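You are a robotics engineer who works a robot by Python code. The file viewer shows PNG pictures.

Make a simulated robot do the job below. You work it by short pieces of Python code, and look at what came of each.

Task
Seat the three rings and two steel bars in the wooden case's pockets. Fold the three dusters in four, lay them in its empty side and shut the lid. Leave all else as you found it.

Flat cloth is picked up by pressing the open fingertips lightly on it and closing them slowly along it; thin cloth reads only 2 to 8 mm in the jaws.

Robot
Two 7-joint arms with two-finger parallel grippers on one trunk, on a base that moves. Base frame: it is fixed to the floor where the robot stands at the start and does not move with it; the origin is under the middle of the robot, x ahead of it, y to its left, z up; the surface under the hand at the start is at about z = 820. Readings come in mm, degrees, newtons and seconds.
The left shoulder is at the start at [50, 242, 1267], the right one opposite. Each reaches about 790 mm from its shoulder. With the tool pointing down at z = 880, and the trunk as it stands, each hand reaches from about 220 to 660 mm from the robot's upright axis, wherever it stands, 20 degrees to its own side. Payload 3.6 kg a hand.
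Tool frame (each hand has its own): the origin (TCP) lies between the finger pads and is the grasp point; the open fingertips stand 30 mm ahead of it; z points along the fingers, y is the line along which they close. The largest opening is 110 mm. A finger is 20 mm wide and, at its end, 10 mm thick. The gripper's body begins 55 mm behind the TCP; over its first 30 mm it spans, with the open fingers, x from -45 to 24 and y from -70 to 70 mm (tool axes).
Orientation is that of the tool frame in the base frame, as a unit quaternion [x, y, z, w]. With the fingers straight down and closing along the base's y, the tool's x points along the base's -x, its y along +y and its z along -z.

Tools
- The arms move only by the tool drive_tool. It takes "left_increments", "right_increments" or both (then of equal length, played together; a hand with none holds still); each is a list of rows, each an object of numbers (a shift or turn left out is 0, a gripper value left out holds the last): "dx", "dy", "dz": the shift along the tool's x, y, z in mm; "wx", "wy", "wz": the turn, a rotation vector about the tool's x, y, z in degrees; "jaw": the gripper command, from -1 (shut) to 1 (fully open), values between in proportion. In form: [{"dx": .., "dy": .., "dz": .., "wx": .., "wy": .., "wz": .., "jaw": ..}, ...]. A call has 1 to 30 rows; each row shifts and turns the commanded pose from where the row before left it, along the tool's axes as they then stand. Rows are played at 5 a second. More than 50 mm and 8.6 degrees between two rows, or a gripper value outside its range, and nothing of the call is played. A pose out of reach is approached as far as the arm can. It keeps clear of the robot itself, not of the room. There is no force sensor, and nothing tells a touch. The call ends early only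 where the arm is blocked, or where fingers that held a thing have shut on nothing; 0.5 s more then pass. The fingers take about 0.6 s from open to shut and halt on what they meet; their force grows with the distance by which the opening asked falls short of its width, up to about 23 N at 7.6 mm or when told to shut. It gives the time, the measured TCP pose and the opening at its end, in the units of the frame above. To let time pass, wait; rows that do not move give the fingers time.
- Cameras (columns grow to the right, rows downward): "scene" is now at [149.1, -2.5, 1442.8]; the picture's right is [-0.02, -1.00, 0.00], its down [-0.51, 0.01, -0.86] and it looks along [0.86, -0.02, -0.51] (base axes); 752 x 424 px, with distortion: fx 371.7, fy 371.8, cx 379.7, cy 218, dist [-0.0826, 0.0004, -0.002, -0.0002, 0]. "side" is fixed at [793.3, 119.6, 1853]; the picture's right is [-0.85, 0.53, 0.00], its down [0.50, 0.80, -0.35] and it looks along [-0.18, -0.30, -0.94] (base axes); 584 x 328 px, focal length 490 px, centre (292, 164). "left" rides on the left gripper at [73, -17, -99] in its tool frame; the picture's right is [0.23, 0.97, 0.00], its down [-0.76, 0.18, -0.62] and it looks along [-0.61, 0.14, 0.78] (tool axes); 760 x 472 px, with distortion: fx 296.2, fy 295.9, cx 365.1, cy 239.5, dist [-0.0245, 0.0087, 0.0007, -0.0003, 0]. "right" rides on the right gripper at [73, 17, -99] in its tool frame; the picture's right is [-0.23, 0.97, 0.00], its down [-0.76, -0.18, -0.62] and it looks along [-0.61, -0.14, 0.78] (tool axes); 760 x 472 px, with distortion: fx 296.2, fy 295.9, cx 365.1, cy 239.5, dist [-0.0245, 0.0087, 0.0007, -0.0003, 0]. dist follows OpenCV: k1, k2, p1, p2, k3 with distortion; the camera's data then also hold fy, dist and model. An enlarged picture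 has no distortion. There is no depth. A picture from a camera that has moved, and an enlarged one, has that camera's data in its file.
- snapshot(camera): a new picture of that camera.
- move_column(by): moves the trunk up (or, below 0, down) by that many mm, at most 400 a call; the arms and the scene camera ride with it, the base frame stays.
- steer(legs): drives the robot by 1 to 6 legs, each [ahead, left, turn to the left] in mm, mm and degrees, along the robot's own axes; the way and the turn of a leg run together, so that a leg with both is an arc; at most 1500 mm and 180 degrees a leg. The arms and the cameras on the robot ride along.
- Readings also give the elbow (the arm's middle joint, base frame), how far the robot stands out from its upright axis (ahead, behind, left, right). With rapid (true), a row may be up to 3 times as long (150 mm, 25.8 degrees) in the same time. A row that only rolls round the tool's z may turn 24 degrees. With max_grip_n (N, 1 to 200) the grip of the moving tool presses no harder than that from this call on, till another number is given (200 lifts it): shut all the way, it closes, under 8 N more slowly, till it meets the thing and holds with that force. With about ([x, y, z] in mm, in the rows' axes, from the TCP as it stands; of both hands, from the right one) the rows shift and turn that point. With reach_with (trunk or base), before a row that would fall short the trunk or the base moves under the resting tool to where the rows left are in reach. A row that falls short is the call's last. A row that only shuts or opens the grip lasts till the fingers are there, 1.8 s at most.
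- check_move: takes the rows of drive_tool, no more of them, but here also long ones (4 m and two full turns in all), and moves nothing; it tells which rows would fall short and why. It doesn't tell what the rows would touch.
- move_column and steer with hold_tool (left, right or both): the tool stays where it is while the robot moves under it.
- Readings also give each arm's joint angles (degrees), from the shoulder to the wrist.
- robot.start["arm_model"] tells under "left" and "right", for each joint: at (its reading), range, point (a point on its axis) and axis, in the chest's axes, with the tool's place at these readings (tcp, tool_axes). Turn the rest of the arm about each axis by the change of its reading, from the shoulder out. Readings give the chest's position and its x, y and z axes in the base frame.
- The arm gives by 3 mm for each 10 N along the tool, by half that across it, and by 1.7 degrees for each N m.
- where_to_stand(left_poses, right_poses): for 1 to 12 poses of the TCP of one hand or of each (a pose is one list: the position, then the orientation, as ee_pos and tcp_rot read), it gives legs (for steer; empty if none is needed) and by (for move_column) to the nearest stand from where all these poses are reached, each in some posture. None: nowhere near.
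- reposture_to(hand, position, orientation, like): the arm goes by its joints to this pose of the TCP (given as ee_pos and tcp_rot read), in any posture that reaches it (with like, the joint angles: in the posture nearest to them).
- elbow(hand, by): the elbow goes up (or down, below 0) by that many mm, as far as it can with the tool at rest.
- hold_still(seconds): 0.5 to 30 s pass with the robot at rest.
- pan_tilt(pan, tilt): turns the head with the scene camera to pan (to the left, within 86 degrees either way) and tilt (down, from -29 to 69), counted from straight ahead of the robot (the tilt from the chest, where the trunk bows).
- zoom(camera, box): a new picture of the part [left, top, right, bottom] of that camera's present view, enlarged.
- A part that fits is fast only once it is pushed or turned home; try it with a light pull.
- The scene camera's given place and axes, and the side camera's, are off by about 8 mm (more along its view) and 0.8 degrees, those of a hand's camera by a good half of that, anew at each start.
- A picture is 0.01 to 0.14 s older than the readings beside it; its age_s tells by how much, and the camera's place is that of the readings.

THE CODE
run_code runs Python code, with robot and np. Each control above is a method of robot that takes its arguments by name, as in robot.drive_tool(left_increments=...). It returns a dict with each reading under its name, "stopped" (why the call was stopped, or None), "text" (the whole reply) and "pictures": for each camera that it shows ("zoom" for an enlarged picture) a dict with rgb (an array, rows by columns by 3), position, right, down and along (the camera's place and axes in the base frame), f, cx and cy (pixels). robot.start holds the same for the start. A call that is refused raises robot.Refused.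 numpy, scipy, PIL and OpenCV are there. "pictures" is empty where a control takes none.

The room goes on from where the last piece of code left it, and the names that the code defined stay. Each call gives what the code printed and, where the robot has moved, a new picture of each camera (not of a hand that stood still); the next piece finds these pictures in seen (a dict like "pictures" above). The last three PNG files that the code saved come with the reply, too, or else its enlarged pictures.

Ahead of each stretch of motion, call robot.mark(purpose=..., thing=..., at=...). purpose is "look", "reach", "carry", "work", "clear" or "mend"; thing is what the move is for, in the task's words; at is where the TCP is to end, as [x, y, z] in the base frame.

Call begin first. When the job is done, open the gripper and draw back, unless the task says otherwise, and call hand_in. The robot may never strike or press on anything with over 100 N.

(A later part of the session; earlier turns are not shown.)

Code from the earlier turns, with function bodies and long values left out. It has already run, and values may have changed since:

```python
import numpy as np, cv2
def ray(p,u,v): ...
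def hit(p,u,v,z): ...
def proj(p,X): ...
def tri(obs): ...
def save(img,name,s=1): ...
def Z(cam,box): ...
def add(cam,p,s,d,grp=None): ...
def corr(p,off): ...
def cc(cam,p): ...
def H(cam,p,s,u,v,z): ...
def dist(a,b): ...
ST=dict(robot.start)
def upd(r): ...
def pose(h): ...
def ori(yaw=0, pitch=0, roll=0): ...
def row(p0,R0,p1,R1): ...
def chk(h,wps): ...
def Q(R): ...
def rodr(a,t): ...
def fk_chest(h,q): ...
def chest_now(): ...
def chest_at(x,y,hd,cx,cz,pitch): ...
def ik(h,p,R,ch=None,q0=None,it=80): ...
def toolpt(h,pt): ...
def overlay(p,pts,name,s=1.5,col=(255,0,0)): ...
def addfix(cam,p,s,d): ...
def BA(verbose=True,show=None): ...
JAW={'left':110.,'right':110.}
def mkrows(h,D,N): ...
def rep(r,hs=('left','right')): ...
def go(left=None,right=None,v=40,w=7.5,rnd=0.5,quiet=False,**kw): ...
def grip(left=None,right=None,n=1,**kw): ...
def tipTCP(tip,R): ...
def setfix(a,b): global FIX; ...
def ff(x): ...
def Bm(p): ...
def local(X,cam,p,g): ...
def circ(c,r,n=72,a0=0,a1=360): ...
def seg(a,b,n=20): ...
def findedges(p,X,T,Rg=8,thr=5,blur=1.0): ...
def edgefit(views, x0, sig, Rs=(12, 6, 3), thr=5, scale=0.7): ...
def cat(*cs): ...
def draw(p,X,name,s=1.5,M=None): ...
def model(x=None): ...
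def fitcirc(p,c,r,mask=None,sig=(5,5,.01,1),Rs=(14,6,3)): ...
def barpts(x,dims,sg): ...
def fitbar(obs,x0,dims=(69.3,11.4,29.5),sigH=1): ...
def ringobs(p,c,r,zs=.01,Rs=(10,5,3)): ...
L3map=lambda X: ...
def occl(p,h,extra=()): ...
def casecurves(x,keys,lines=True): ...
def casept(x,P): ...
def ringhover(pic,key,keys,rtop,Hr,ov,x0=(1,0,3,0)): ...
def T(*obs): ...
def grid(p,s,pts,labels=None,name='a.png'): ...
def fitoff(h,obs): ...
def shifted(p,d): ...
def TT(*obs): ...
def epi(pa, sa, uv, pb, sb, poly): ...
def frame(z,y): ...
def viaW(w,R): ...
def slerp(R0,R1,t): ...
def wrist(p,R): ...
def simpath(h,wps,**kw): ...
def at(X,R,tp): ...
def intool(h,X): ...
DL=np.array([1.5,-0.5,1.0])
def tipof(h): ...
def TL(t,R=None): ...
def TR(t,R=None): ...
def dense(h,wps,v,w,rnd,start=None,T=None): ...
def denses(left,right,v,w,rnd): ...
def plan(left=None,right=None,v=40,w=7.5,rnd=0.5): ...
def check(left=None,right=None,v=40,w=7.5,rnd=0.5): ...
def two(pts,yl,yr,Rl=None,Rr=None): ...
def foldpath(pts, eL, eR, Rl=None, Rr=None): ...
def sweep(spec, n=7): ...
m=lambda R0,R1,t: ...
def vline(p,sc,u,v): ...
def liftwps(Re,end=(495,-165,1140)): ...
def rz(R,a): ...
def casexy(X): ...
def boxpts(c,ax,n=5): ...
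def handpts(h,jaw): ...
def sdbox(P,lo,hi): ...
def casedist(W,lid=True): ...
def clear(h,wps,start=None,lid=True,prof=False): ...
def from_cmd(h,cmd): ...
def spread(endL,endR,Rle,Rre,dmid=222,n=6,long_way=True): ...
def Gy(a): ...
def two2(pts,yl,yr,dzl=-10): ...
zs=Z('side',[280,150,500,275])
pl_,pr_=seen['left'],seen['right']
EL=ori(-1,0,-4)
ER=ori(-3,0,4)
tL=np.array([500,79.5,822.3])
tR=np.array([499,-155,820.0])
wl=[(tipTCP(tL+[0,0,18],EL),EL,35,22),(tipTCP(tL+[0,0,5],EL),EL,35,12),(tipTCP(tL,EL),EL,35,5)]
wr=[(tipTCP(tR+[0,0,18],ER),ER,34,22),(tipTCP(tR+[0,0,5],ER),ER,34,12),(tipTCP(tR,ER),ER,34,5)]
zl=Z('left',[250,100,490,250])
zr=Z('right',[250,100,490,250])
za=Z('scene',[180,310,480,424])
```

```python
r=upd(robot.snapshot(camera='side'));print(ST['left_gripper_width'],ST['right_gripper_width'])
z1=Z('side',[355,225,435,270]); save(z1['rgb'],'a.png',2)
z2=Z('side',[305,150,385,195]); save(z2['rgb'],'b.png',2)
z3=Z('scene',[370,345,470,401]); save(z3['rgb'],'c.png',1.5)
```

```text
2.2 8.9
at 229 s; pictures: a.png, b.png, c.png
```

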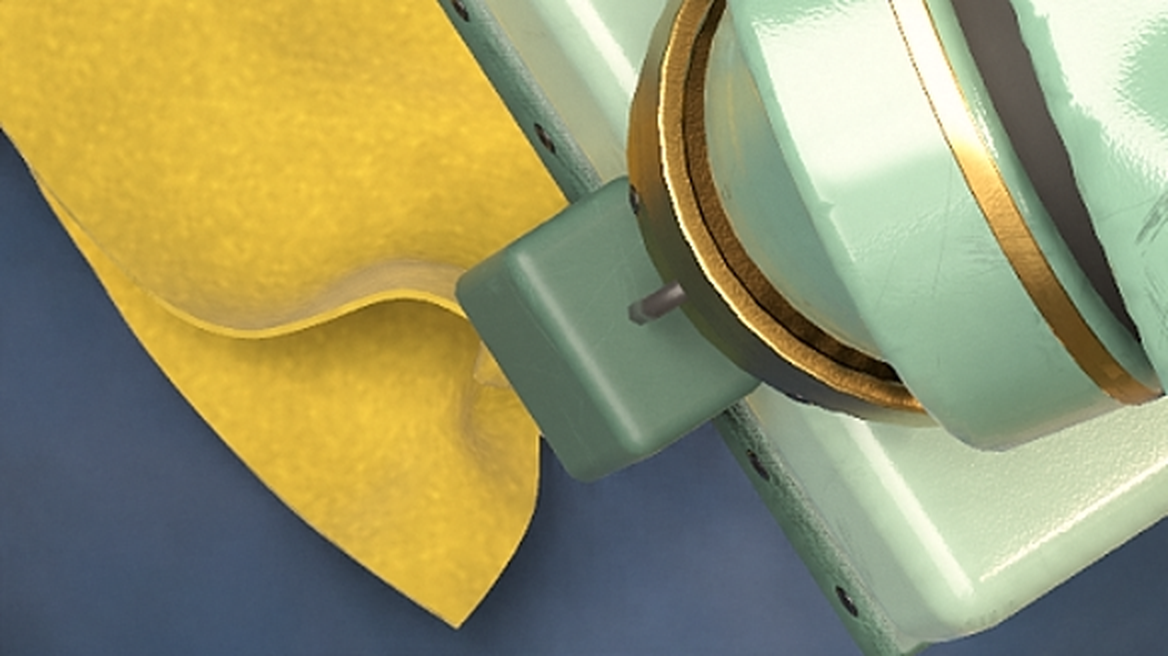

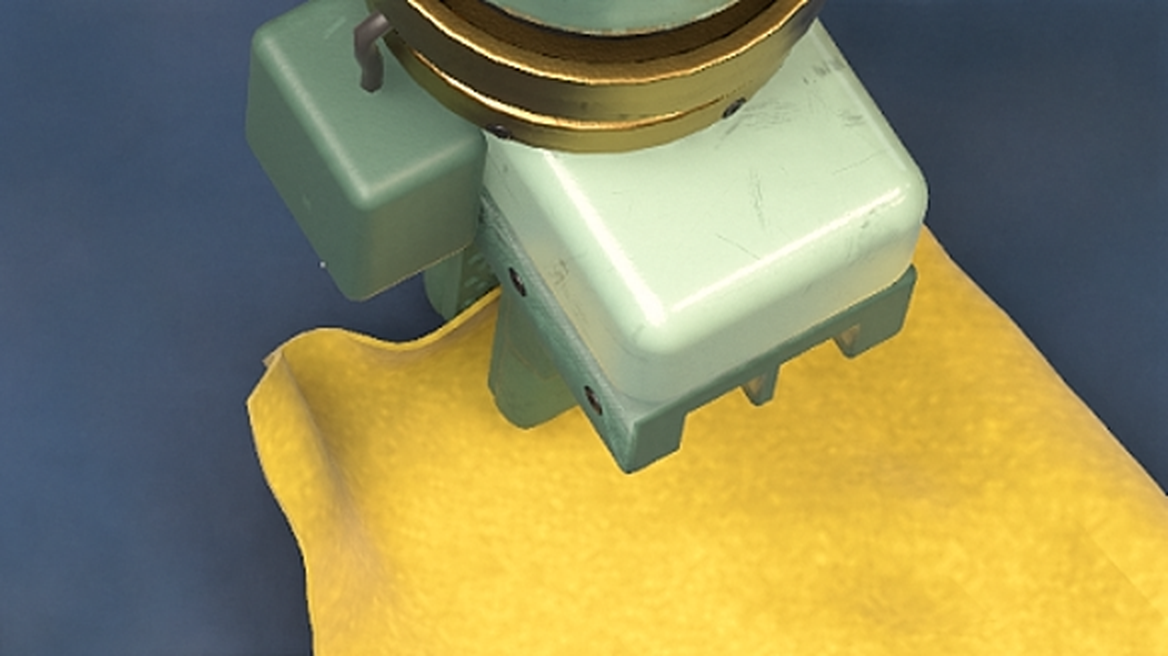

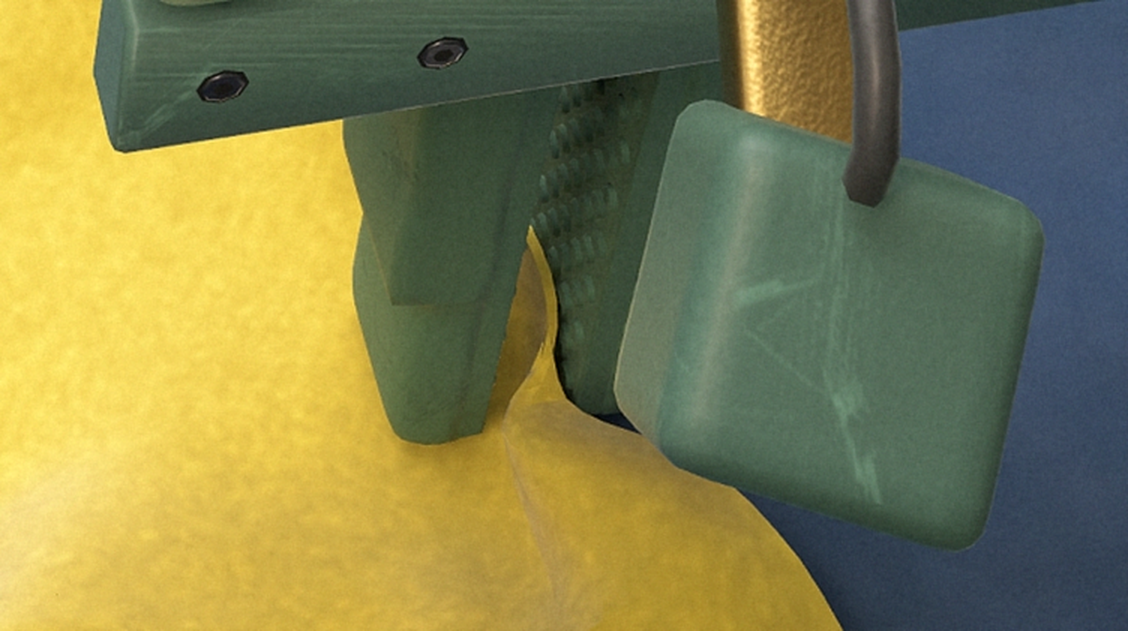

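```python
tl,tr=tipof('left'),tipof('right');print(tl,tr)
Rl0=pose('left')[1];Rr0=pose('right')[1]
wl=[(TL(tl+[0,-1,8],Rl0),Rl0,0,3),(TL(tl+[2,-12,48],Rl0),Rl0,0,12)]
wr=[(TR(tr+[0,1,8],Rr0),Rr0,0,3),(TR(tr+[2,6,48],Rr0),Rr0,0,12)]
robot.mark(purpose='carry',thing='yellow duster',at=[float(x) for x in wl[-1][0]])
go(left=wl,right=wr)
zl=Z('left',[200,60,540,275]); save(zl['rgb'],'b.png',2)
zr=Z('right',[200,60,540,275]); save(zr['rgb'],'c.png',2)
zs=Z('side',[280,145,500,275]); save(zs['rgb'],'a.png',2)
```

```text
[497.3  64.3 820.4] [ 504.  -143.5  823. ]
t=231.4 stopped=None
 left [502.   53.8 896.6] zaxis [-0.005, -0.072, -0.997] yaxis [0.018, 0.997, -0.072] w=2.2 q=[141, 21, -124, 118, 132, -65, 99] el=[445, 316, 1224]
 right [ 501.6 -136.1  894.6] zaxis [-0.0, 0.064, -0.998] yaxis [0.054, 0.996, 0.064] w=2.6 q=[-45, 147, 61, 121, -95, 76, -122] el=[412, -405, 1184]
at 232 s; pictures: scene, right, left, side, b.png, c.png, a.png
```

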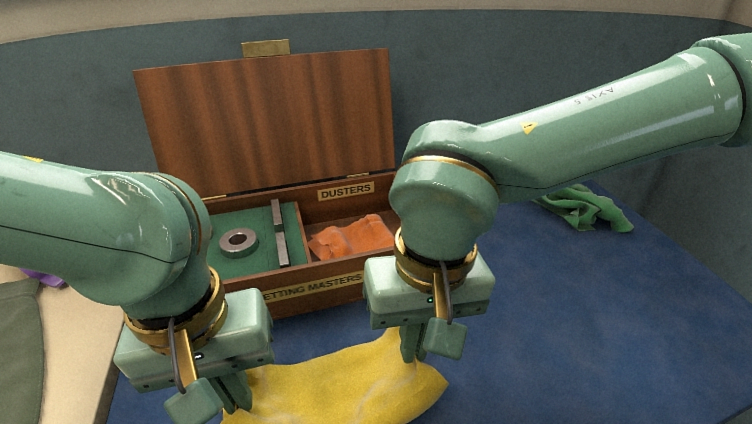

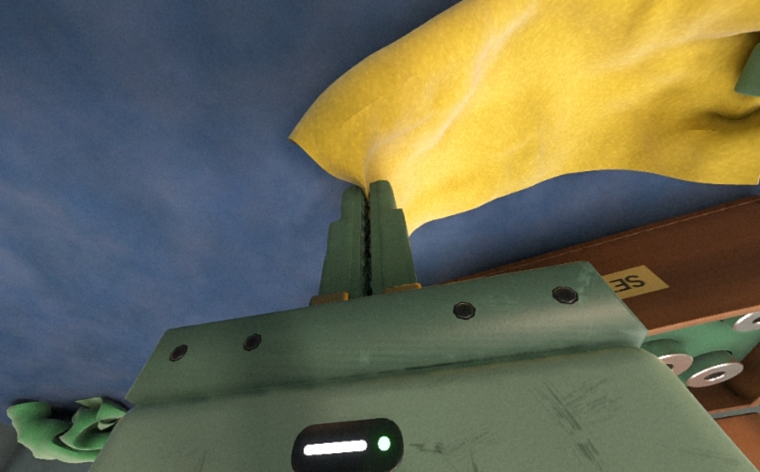

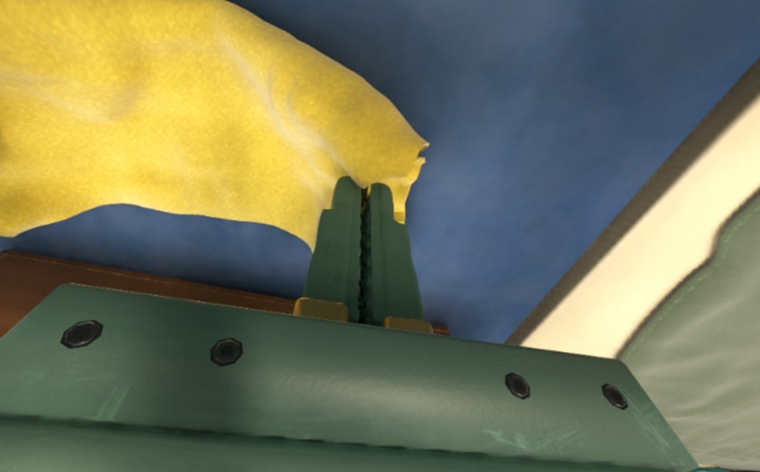

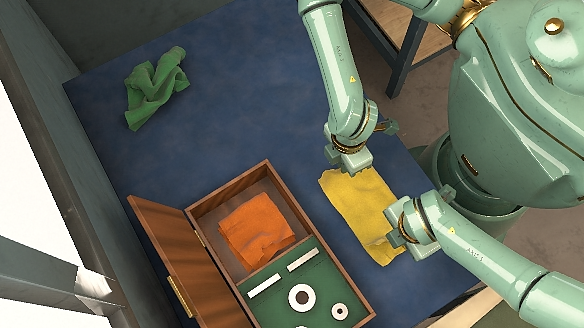

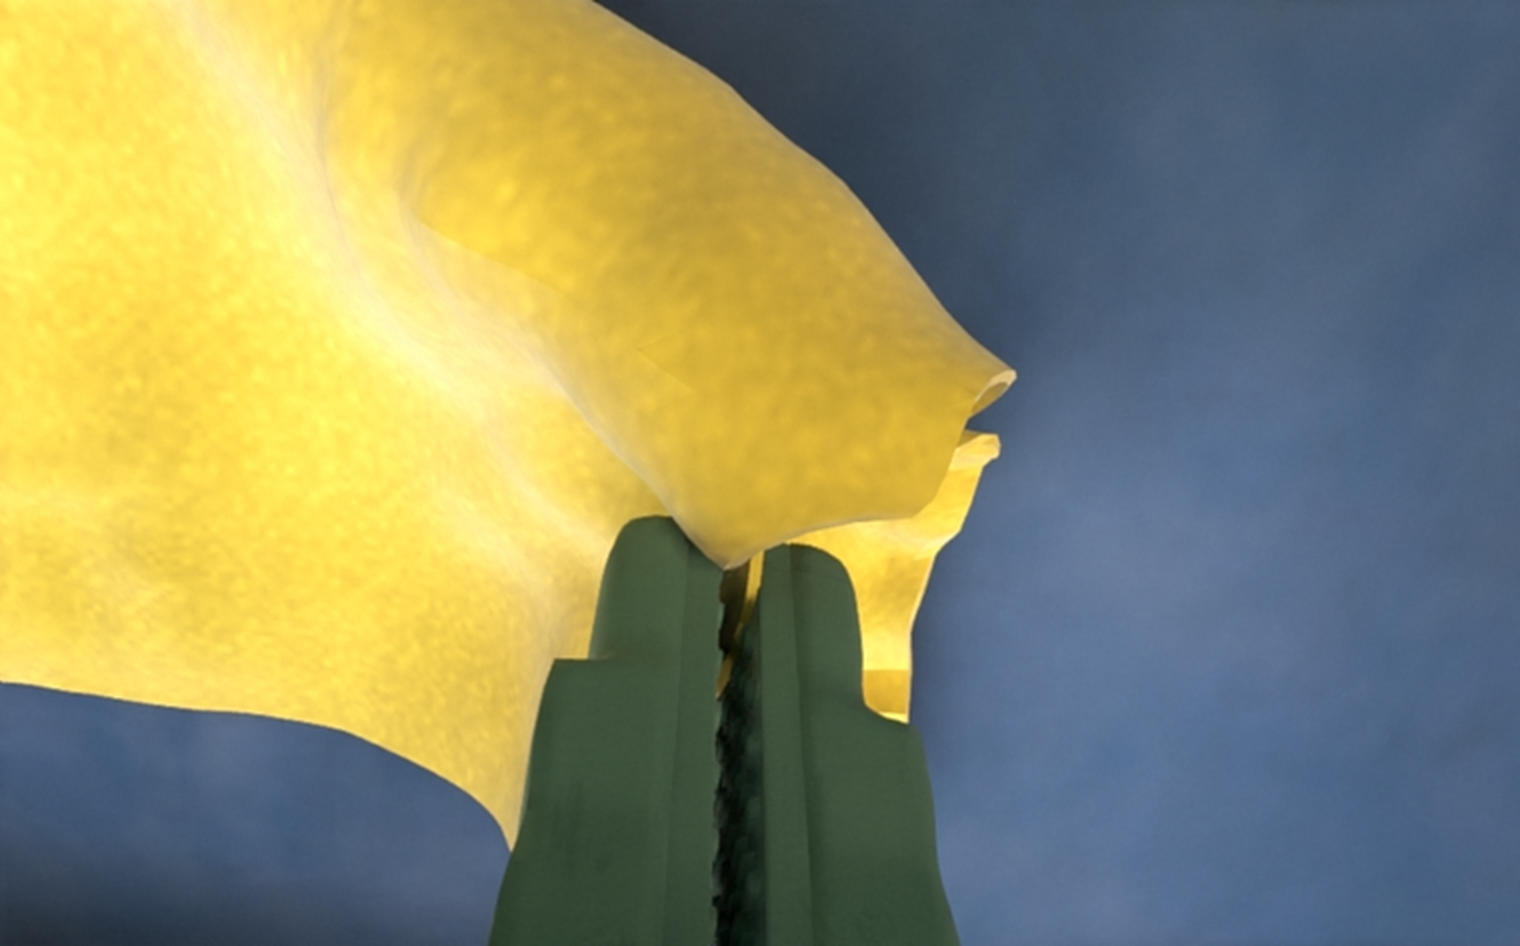

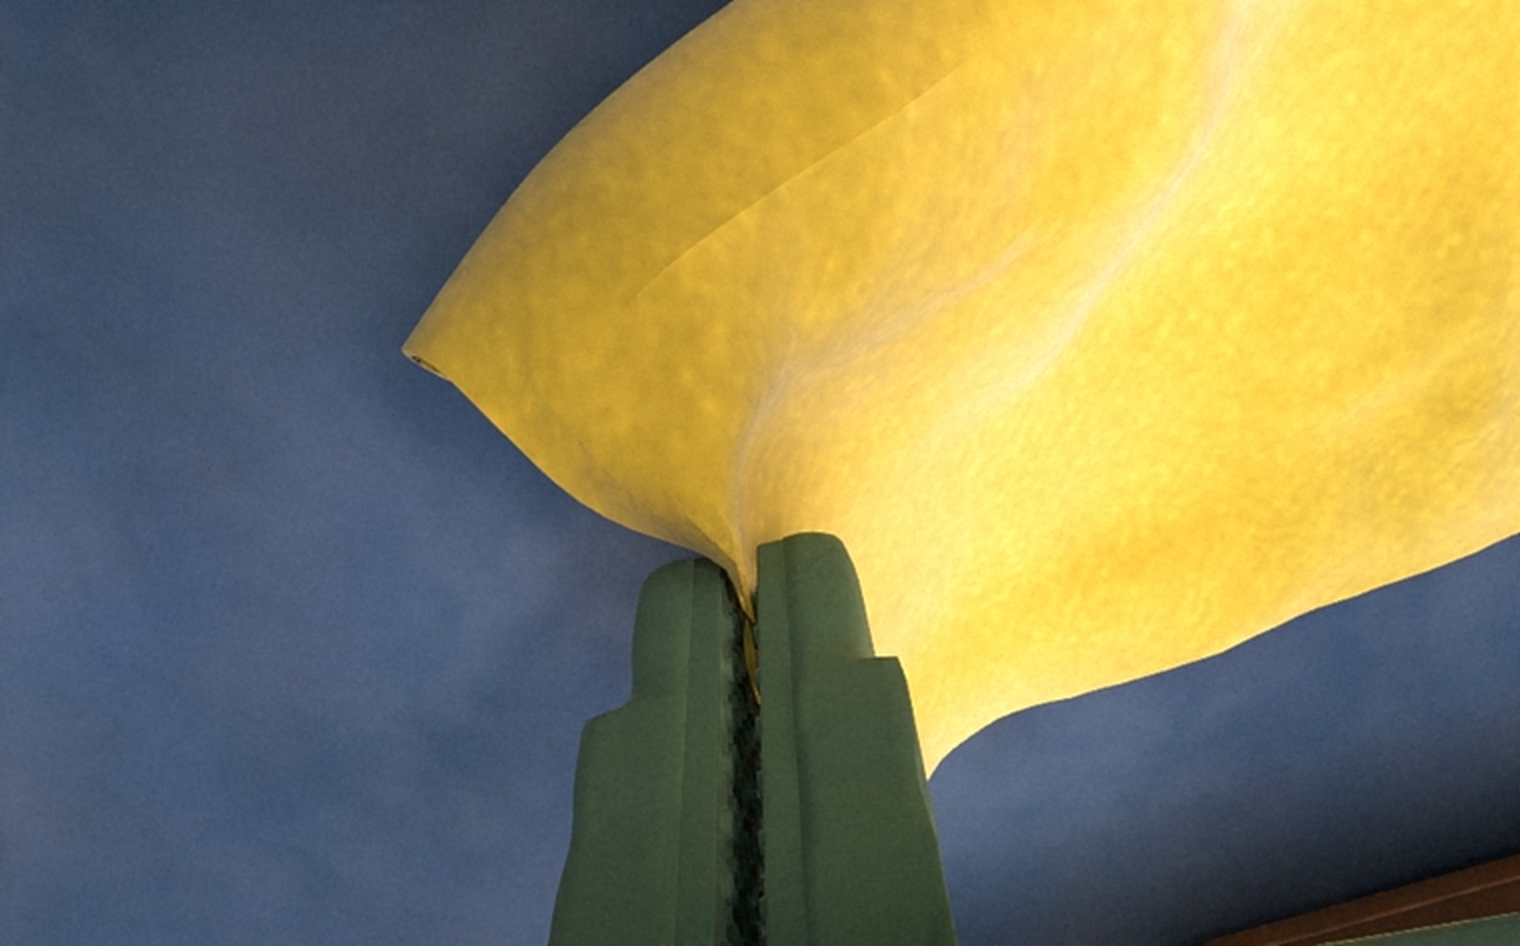

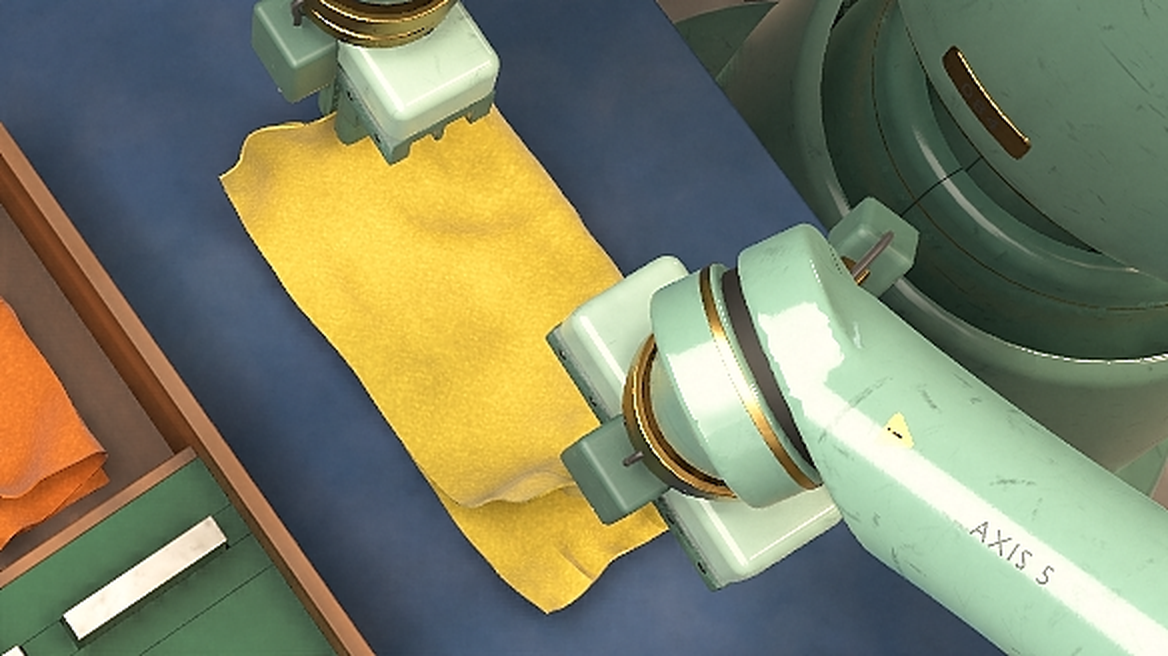

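```python
z1=Z('side',[355,225,435,270]); save(z1['rgb'],'a.png',2)
for uv in [(549,612),(597,580),(612,558),(665,530)]: print(uv,H('side',zs,2,*uv,824))
for uv in [(998,437),(998,455),(960,535),(935,555),(912,625),(908,720)]: print(uv,H('left',zl,2,*uv,825)-DL)
print(tipof('left'),tipof('right'))
z2=Z('right',[560,0,760,200]); save(z2['rgb'],'b.png',1.5)
```

```text
(549, 612) [548.   81.7 824. ]
(597, 580) [523.1  81.5 824. ]
(612, 558) [512.3  77.3 824. ]
(665, 530) [486.4  79.6 824. ]
(998, 437) [489.4  83.4 824. ]
(998, 455) [491.8  84.2 824. ]
(960, 535) [503.9  82.9 824. ]
(935, 555) [507.7  80.5 824. ]
(912, 625) [519.1  80.6 824. ]
(908, 720) [535.2  84.8 824. ]
[500.4  52.1 865.7] [ 506.  -137.7  868.5]
at 232 s; pictures: a.png, b.png
```

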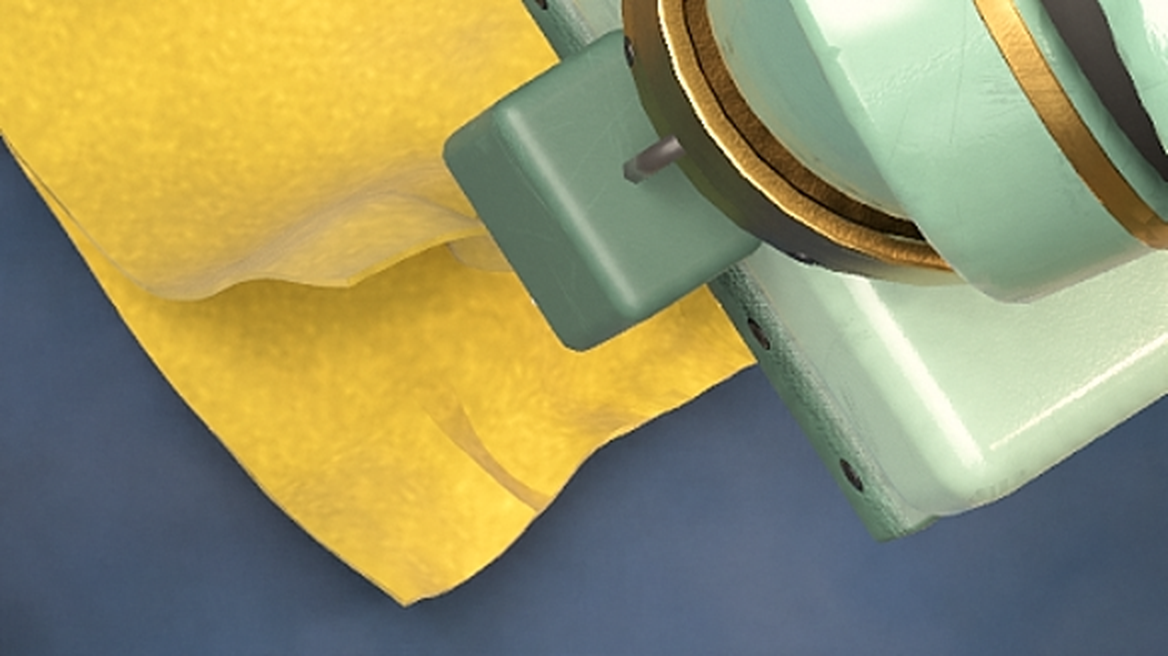

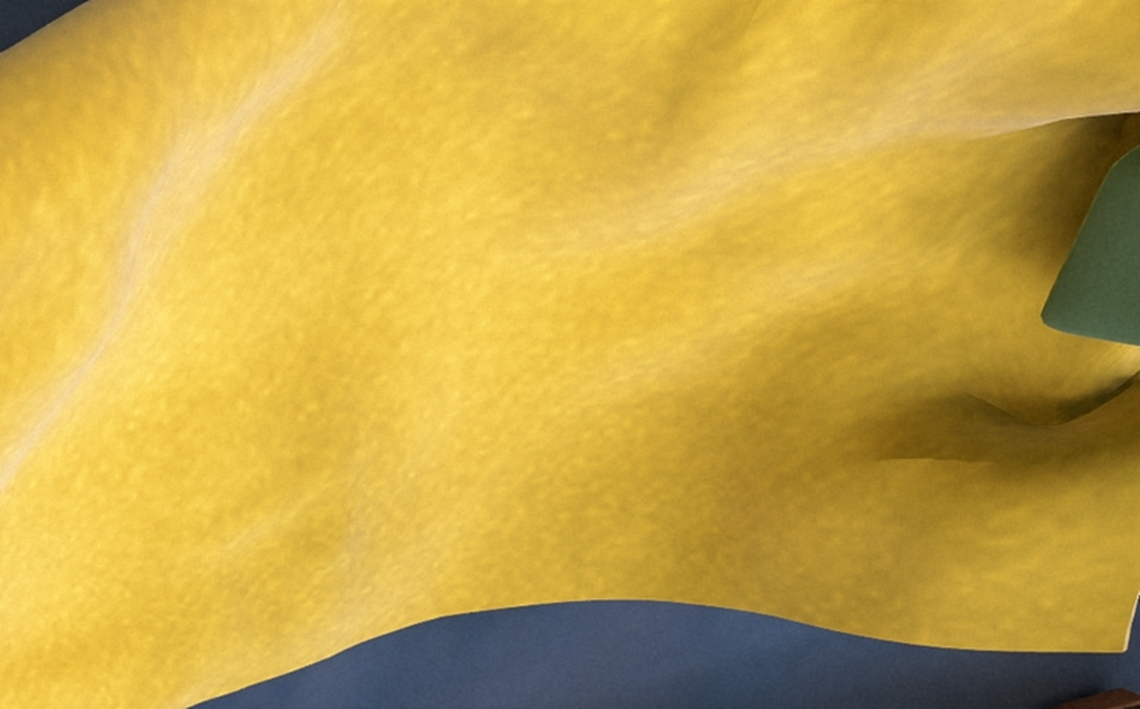

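```python
EL=ori(-1,0,-3.5)
wl=[(TL([500,56,831],EL),EL,0,14),(TL([500,56,829],EL),EL,0,5),(TL([500,61,830],EL),EL,20,5),(TL([500,67.5,830],EL),EL,44,5)]
robot.mark(purpose='mend',thing='yellow duster (left end, lower layer missed)',at=[float(x) for x in wl[-1][0]])
go(left=wl)
print(tipof('left'))
zl=Z('left',[250,100,490,250]); save(zl['rgb'],'b.png',2)
z1=Z('side',[355,225,435,270]); save(z1['rgb'],'a.png',2)
```

```text
t=233.4 stopped=None
 left [500.9  68.7 861.4] zaxis [-0.005, -0.058, -0.998] yaxis [0.018, 0.998, -0.058] w=42.2 q=[138, 21, -128, 120, 124, -61, 100] el=[454, 319, 1207]
[499.3  67.5 830.5]
at 233 s; pictures: scene, left, side, b.png, a.png
```

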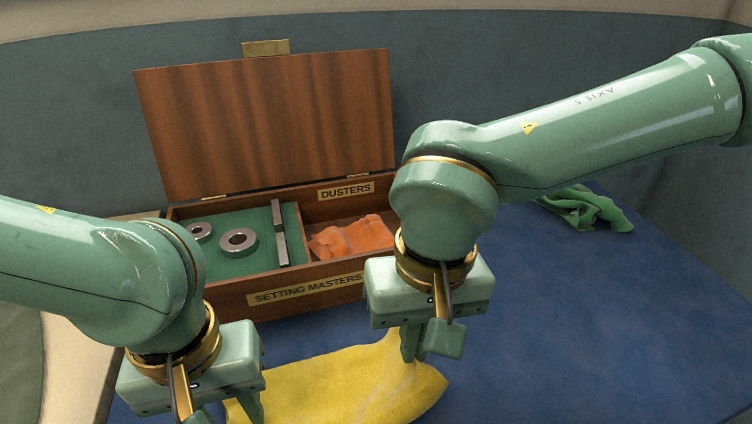

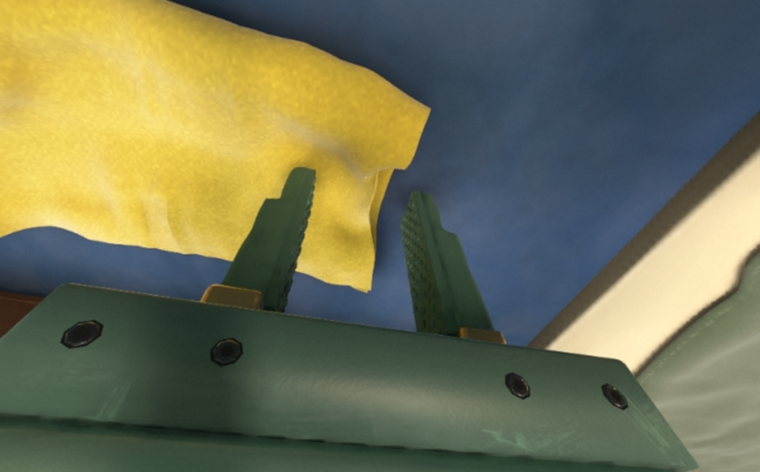

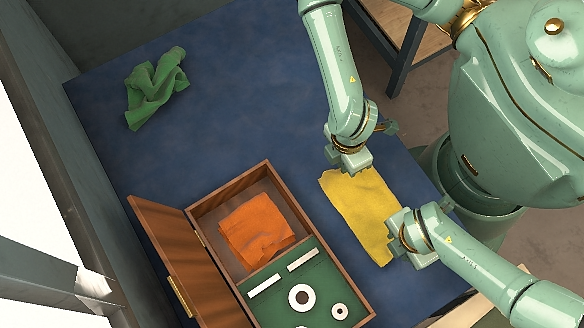

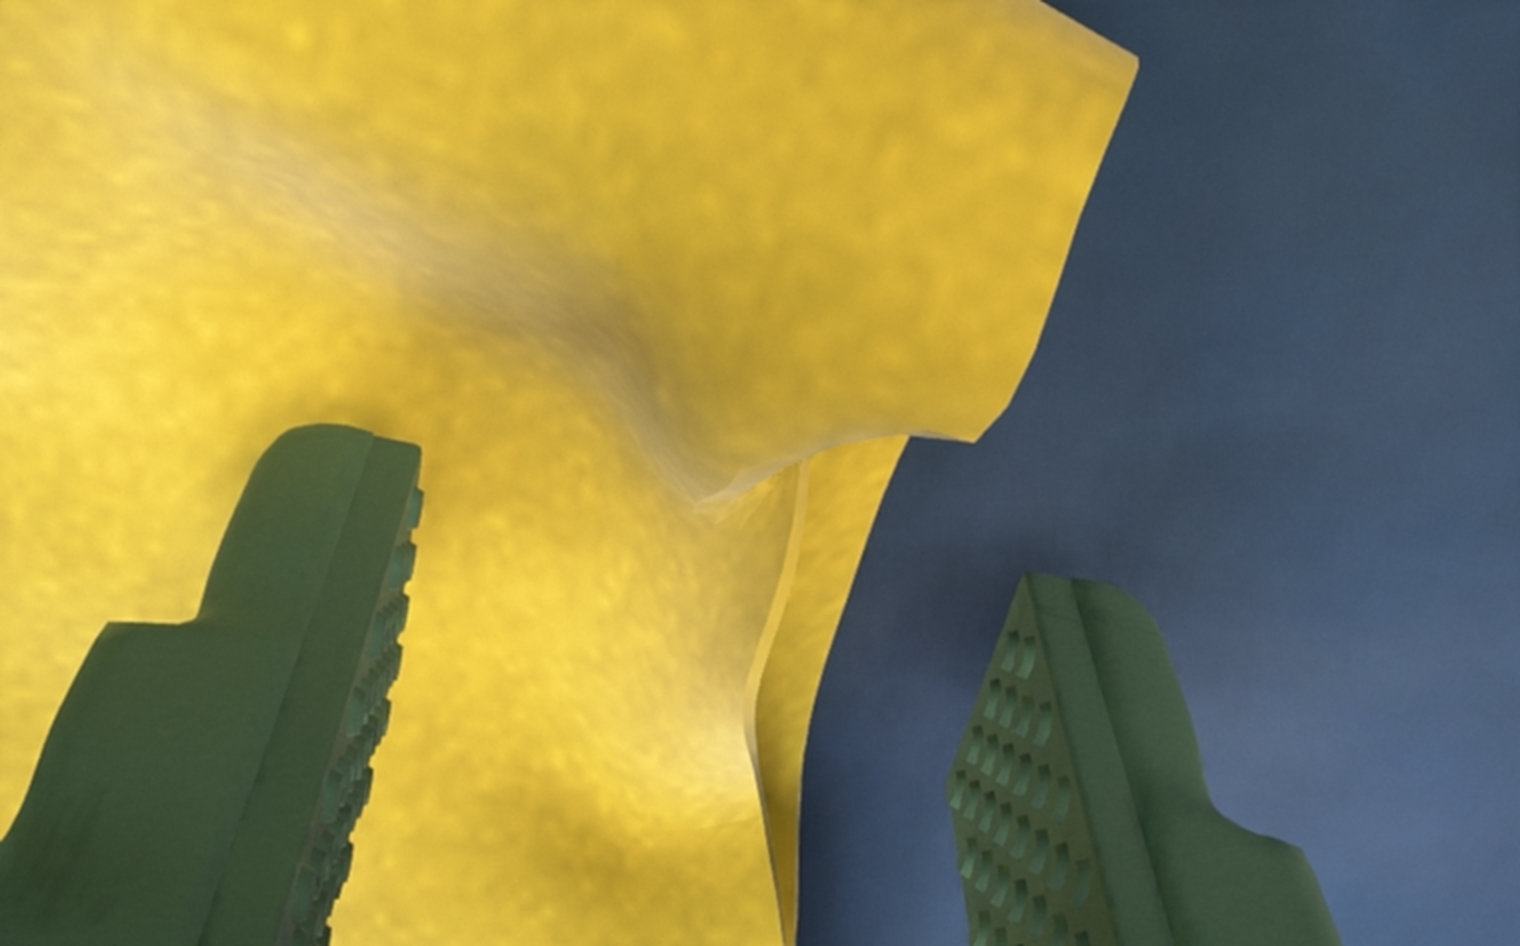

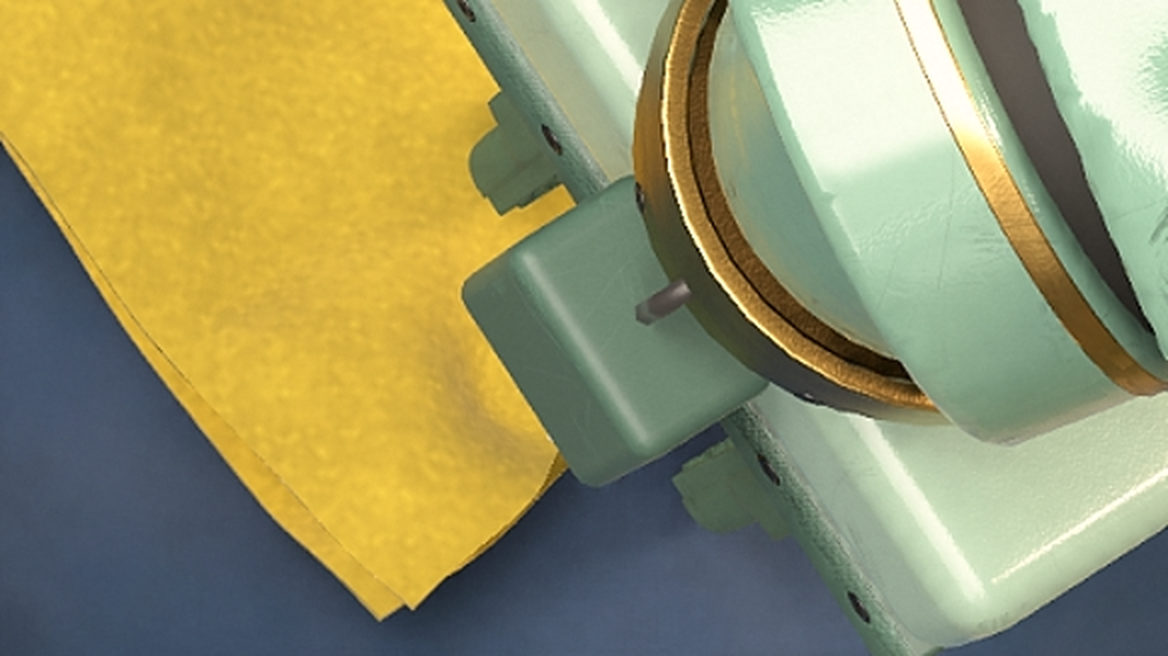

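```python
EL=ori(-1,0,-5.5)
tL=np.array([509,66.5,820.0])
go(left=[(tipTCP(tL+[0,0,9],EL),EL,43,6),(tipTCP(tL,EL),EL,43,4)])
print(toolpt('left',[0,0,30])-tL,toolpt('left',[0,27.5,30]),toolpt('left',[0,-21.5,30]),np.degrees((EL.inv()*pose('left')[1]).as_rotvec()))
zl=Z('left',[250,100,490,250]); save(zl['rgb'],'b.png',2)
```

```text
t=235.2 stopped=None
 left [509.6  69.3 852.1] zaxis [0.003, -0.09, -0.996] yaxis [0.016, 0.996, -0.09] w=42.2 q=[136, 22, -128, 119, 122, -59, 99] el=[457, 326, 1197]
[0.7 0.1 2.2] [510.1  94.  819.8] [509.4  45.2 824.2] [-0.3 -0.3 -0.1]
at 235 s; pictures: scene, left, side, b.png
```

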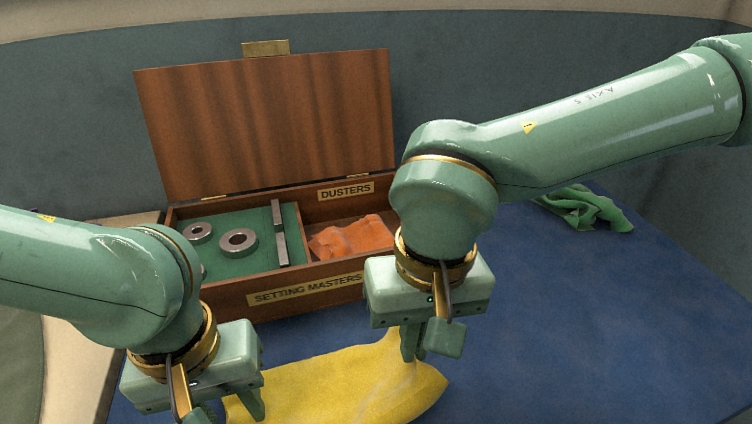

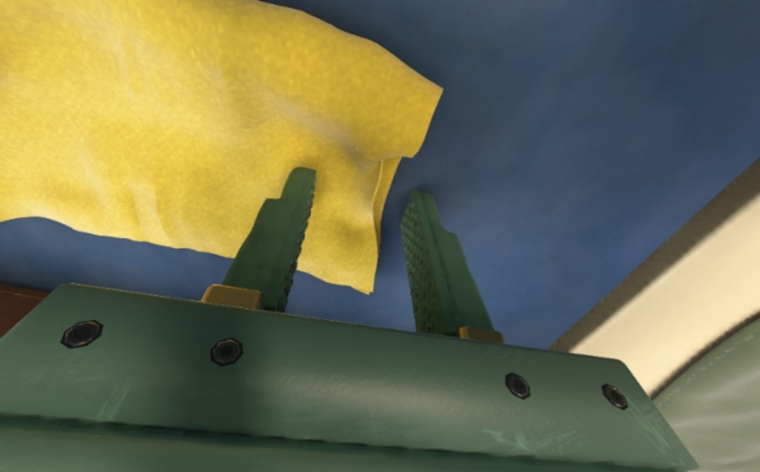

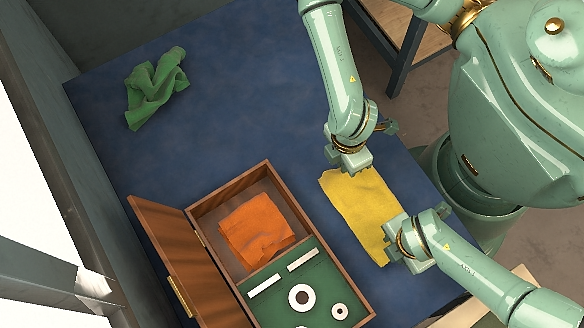

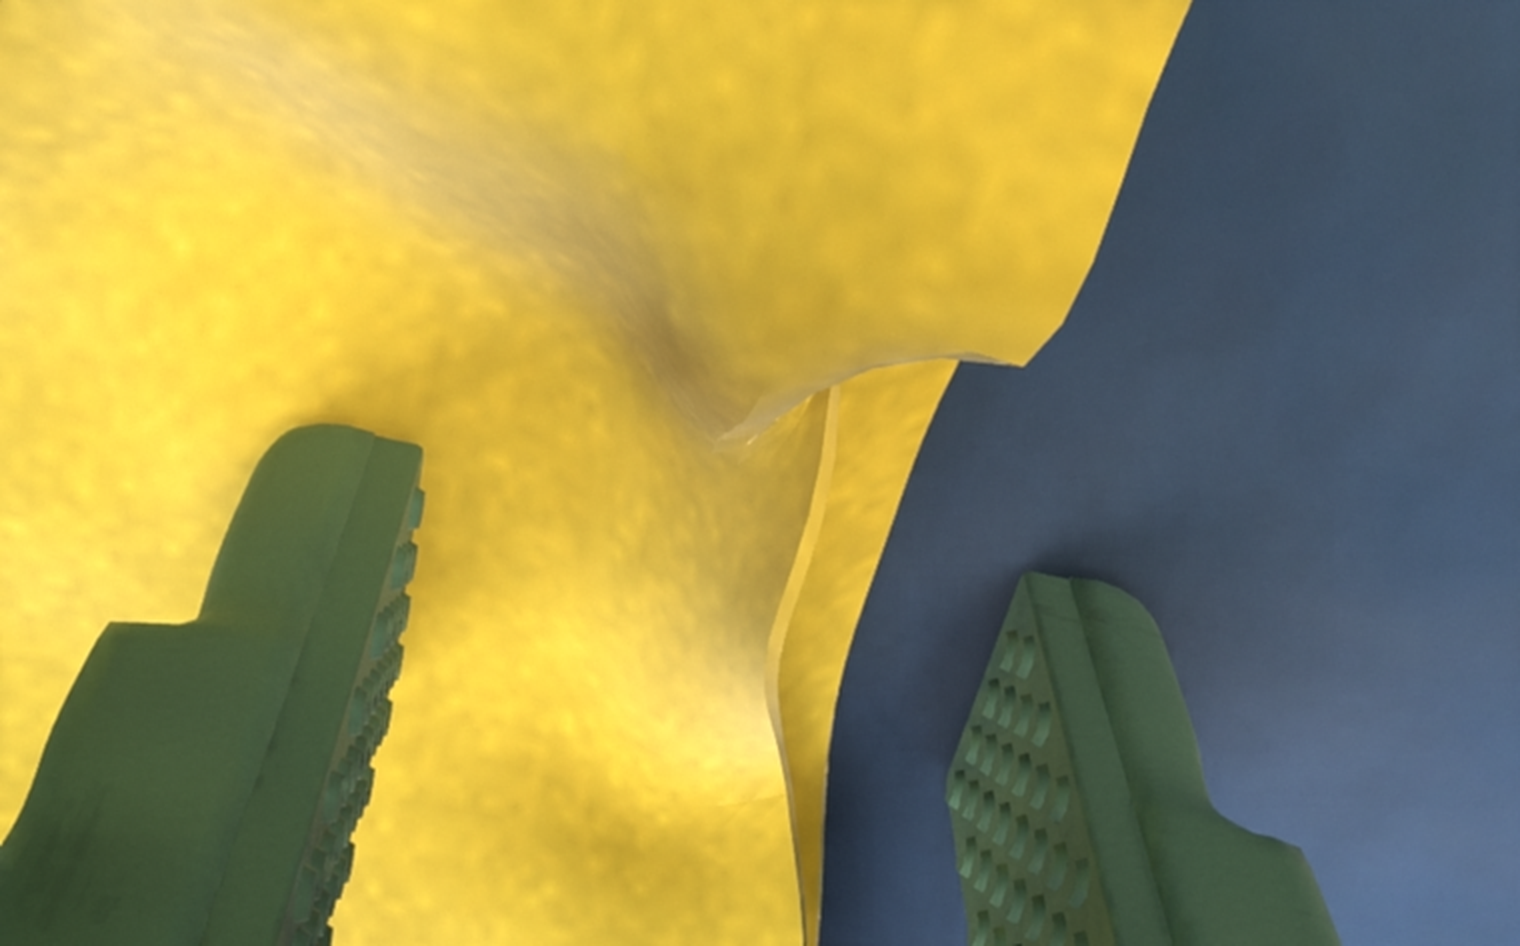

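```python
def sweep2(spec,press=2.3):
    # spec: hand -> (yaw, sign of tool y toward the inner finger, commanded pose, told z of the table, diff)
    a={}
    for h,(yaw,sg,cmd,zc,diff) in spec.items():
        p,R=cmd;w0=JAW[h];inner=p+R.apply([0,sg*w0/2,30]);rows=[]
        ws=list(np.linspace(w0,6,int(np.ceil((w0-6)/5.5))+1)[1:])+[3]
        for w in ws:
            ro=np.clip(np.degrees(np.arcsin(diff/(w+6))),2.5,6)*sg;Rn=ori(yaw,0,ro)
            pn=inner-Rn.apply([0,sg*w/2,30]);pn[2]=zc-press-Rn.apply([0,-sg*(w/2+6),30])[2]
            r=row(p,R,pn,Rn);r['jaw']=float((w if w>3 else 0)/55-1);rows.append(r);p,R=pn,Rn
        rows.append(dict(jaw=-1.));a[h+'_increments']=rows;JAW[h]=0;CMD[h]=(p,R)
    n=max(len(v) for v in a.values())
    for v in a.values(): v+= [dict(jaw=-1.)]*(n-len(v))
    r=upd(robot.drive_tool(**a));rep(r,list(spec))
CMD={}
sweep2({'left':(-1,-1,(tipTCP(tL,EL),EL),819.7,2.0)})
print(toolpt('left',[0,0,30]))
zl=Z('left',[250,100,490,250]); save(zl['rgb'],'b.png',2)
z1=Z('side',[355,225,435,270]); save(z1['rgb'],'a.png',2)
```

```text
t=237.3 stopped=None
 left [508.8  50.9 850.7] zaxis [0.001, -0.1, -0.995] yaxis [0.012, 0.995, -0.1] w=7.8 q=[135, 20, -127, 117, 122, -59, 100] el=[463, 310, 1195]
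[508.8  47.9 820.8]
at 237 s; pictures: scene, left, side, b.png, a.png
```

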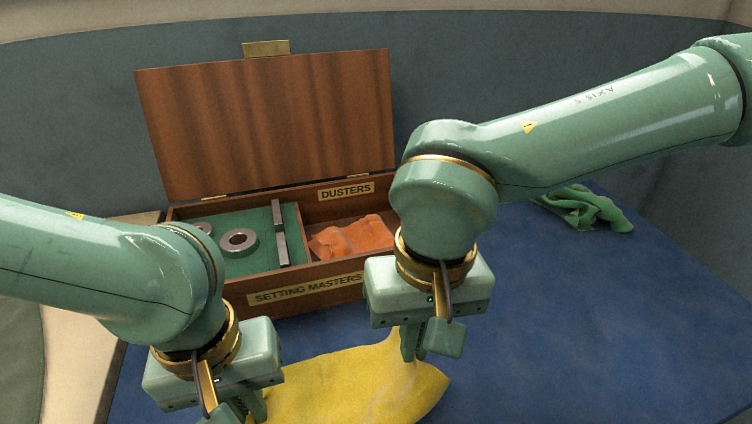

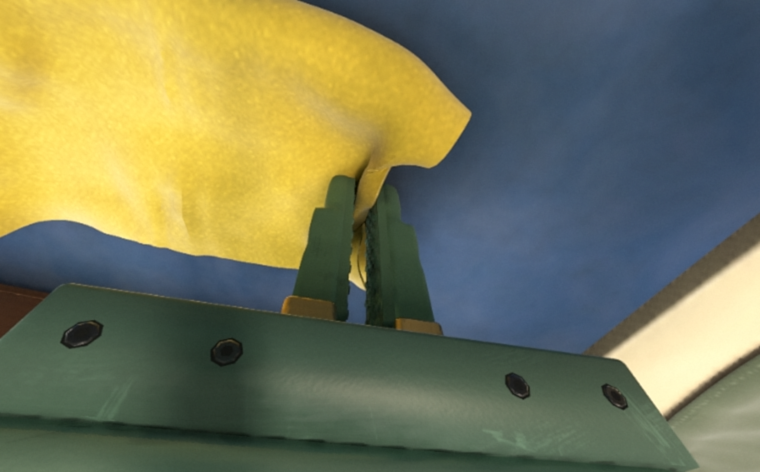

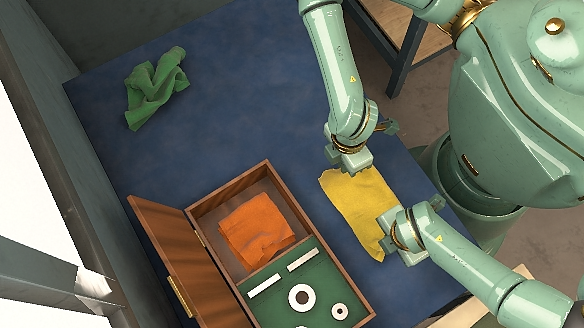

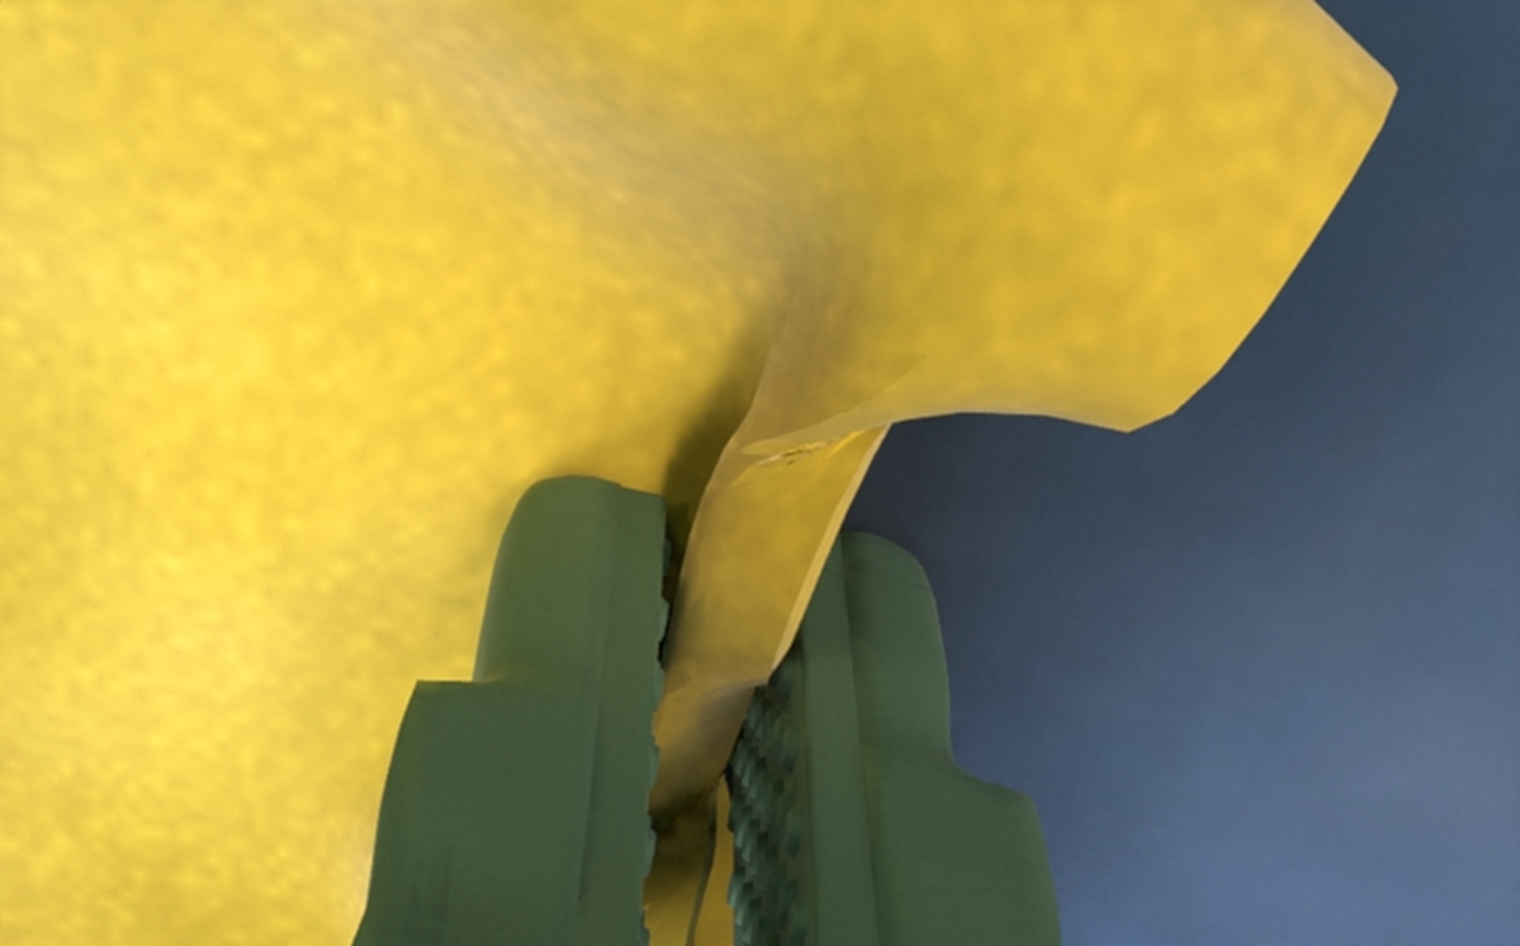

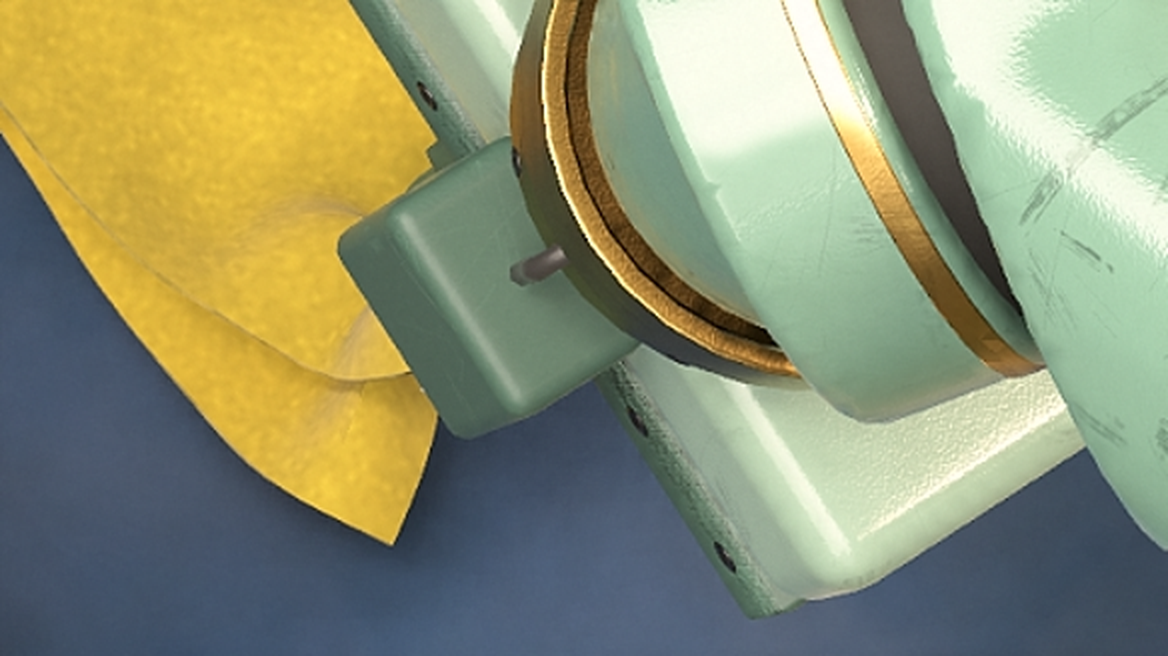

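```python
from_cmd('left',CMD['left']);tl=tipof('left');Rl0=pose('left')[1]
wl=[(TL(tl+[0,-1,9],Rl0),Rl0,0,2.5),(TL([512,34,872],Rl0),Rl0,0,13)]
robot.mark(purpose='carry',thing='yellow duster',at=[float(x) for x in wl[-1][0]])
go(left=wl)
zl=Z('left',[200,60,540,275]); save(zl['rgb'],'b.png',2)
zs=Z('side',[280,145,500,275]); save(zs['rgb'],'a.png',2)
```

```text
t=239.6 stopped=None
 left [513.5  37.  903.1] zaxis [-0.003, -0.104, -0.995] yaxis [0.02, 0.994, -0.104] w=4.1 q=[140, 20, -122, 115, 133, -65, 98] el=[450, 309, 1219]
at 240 s; pictures: scene, left, side, b.png, a.png
```

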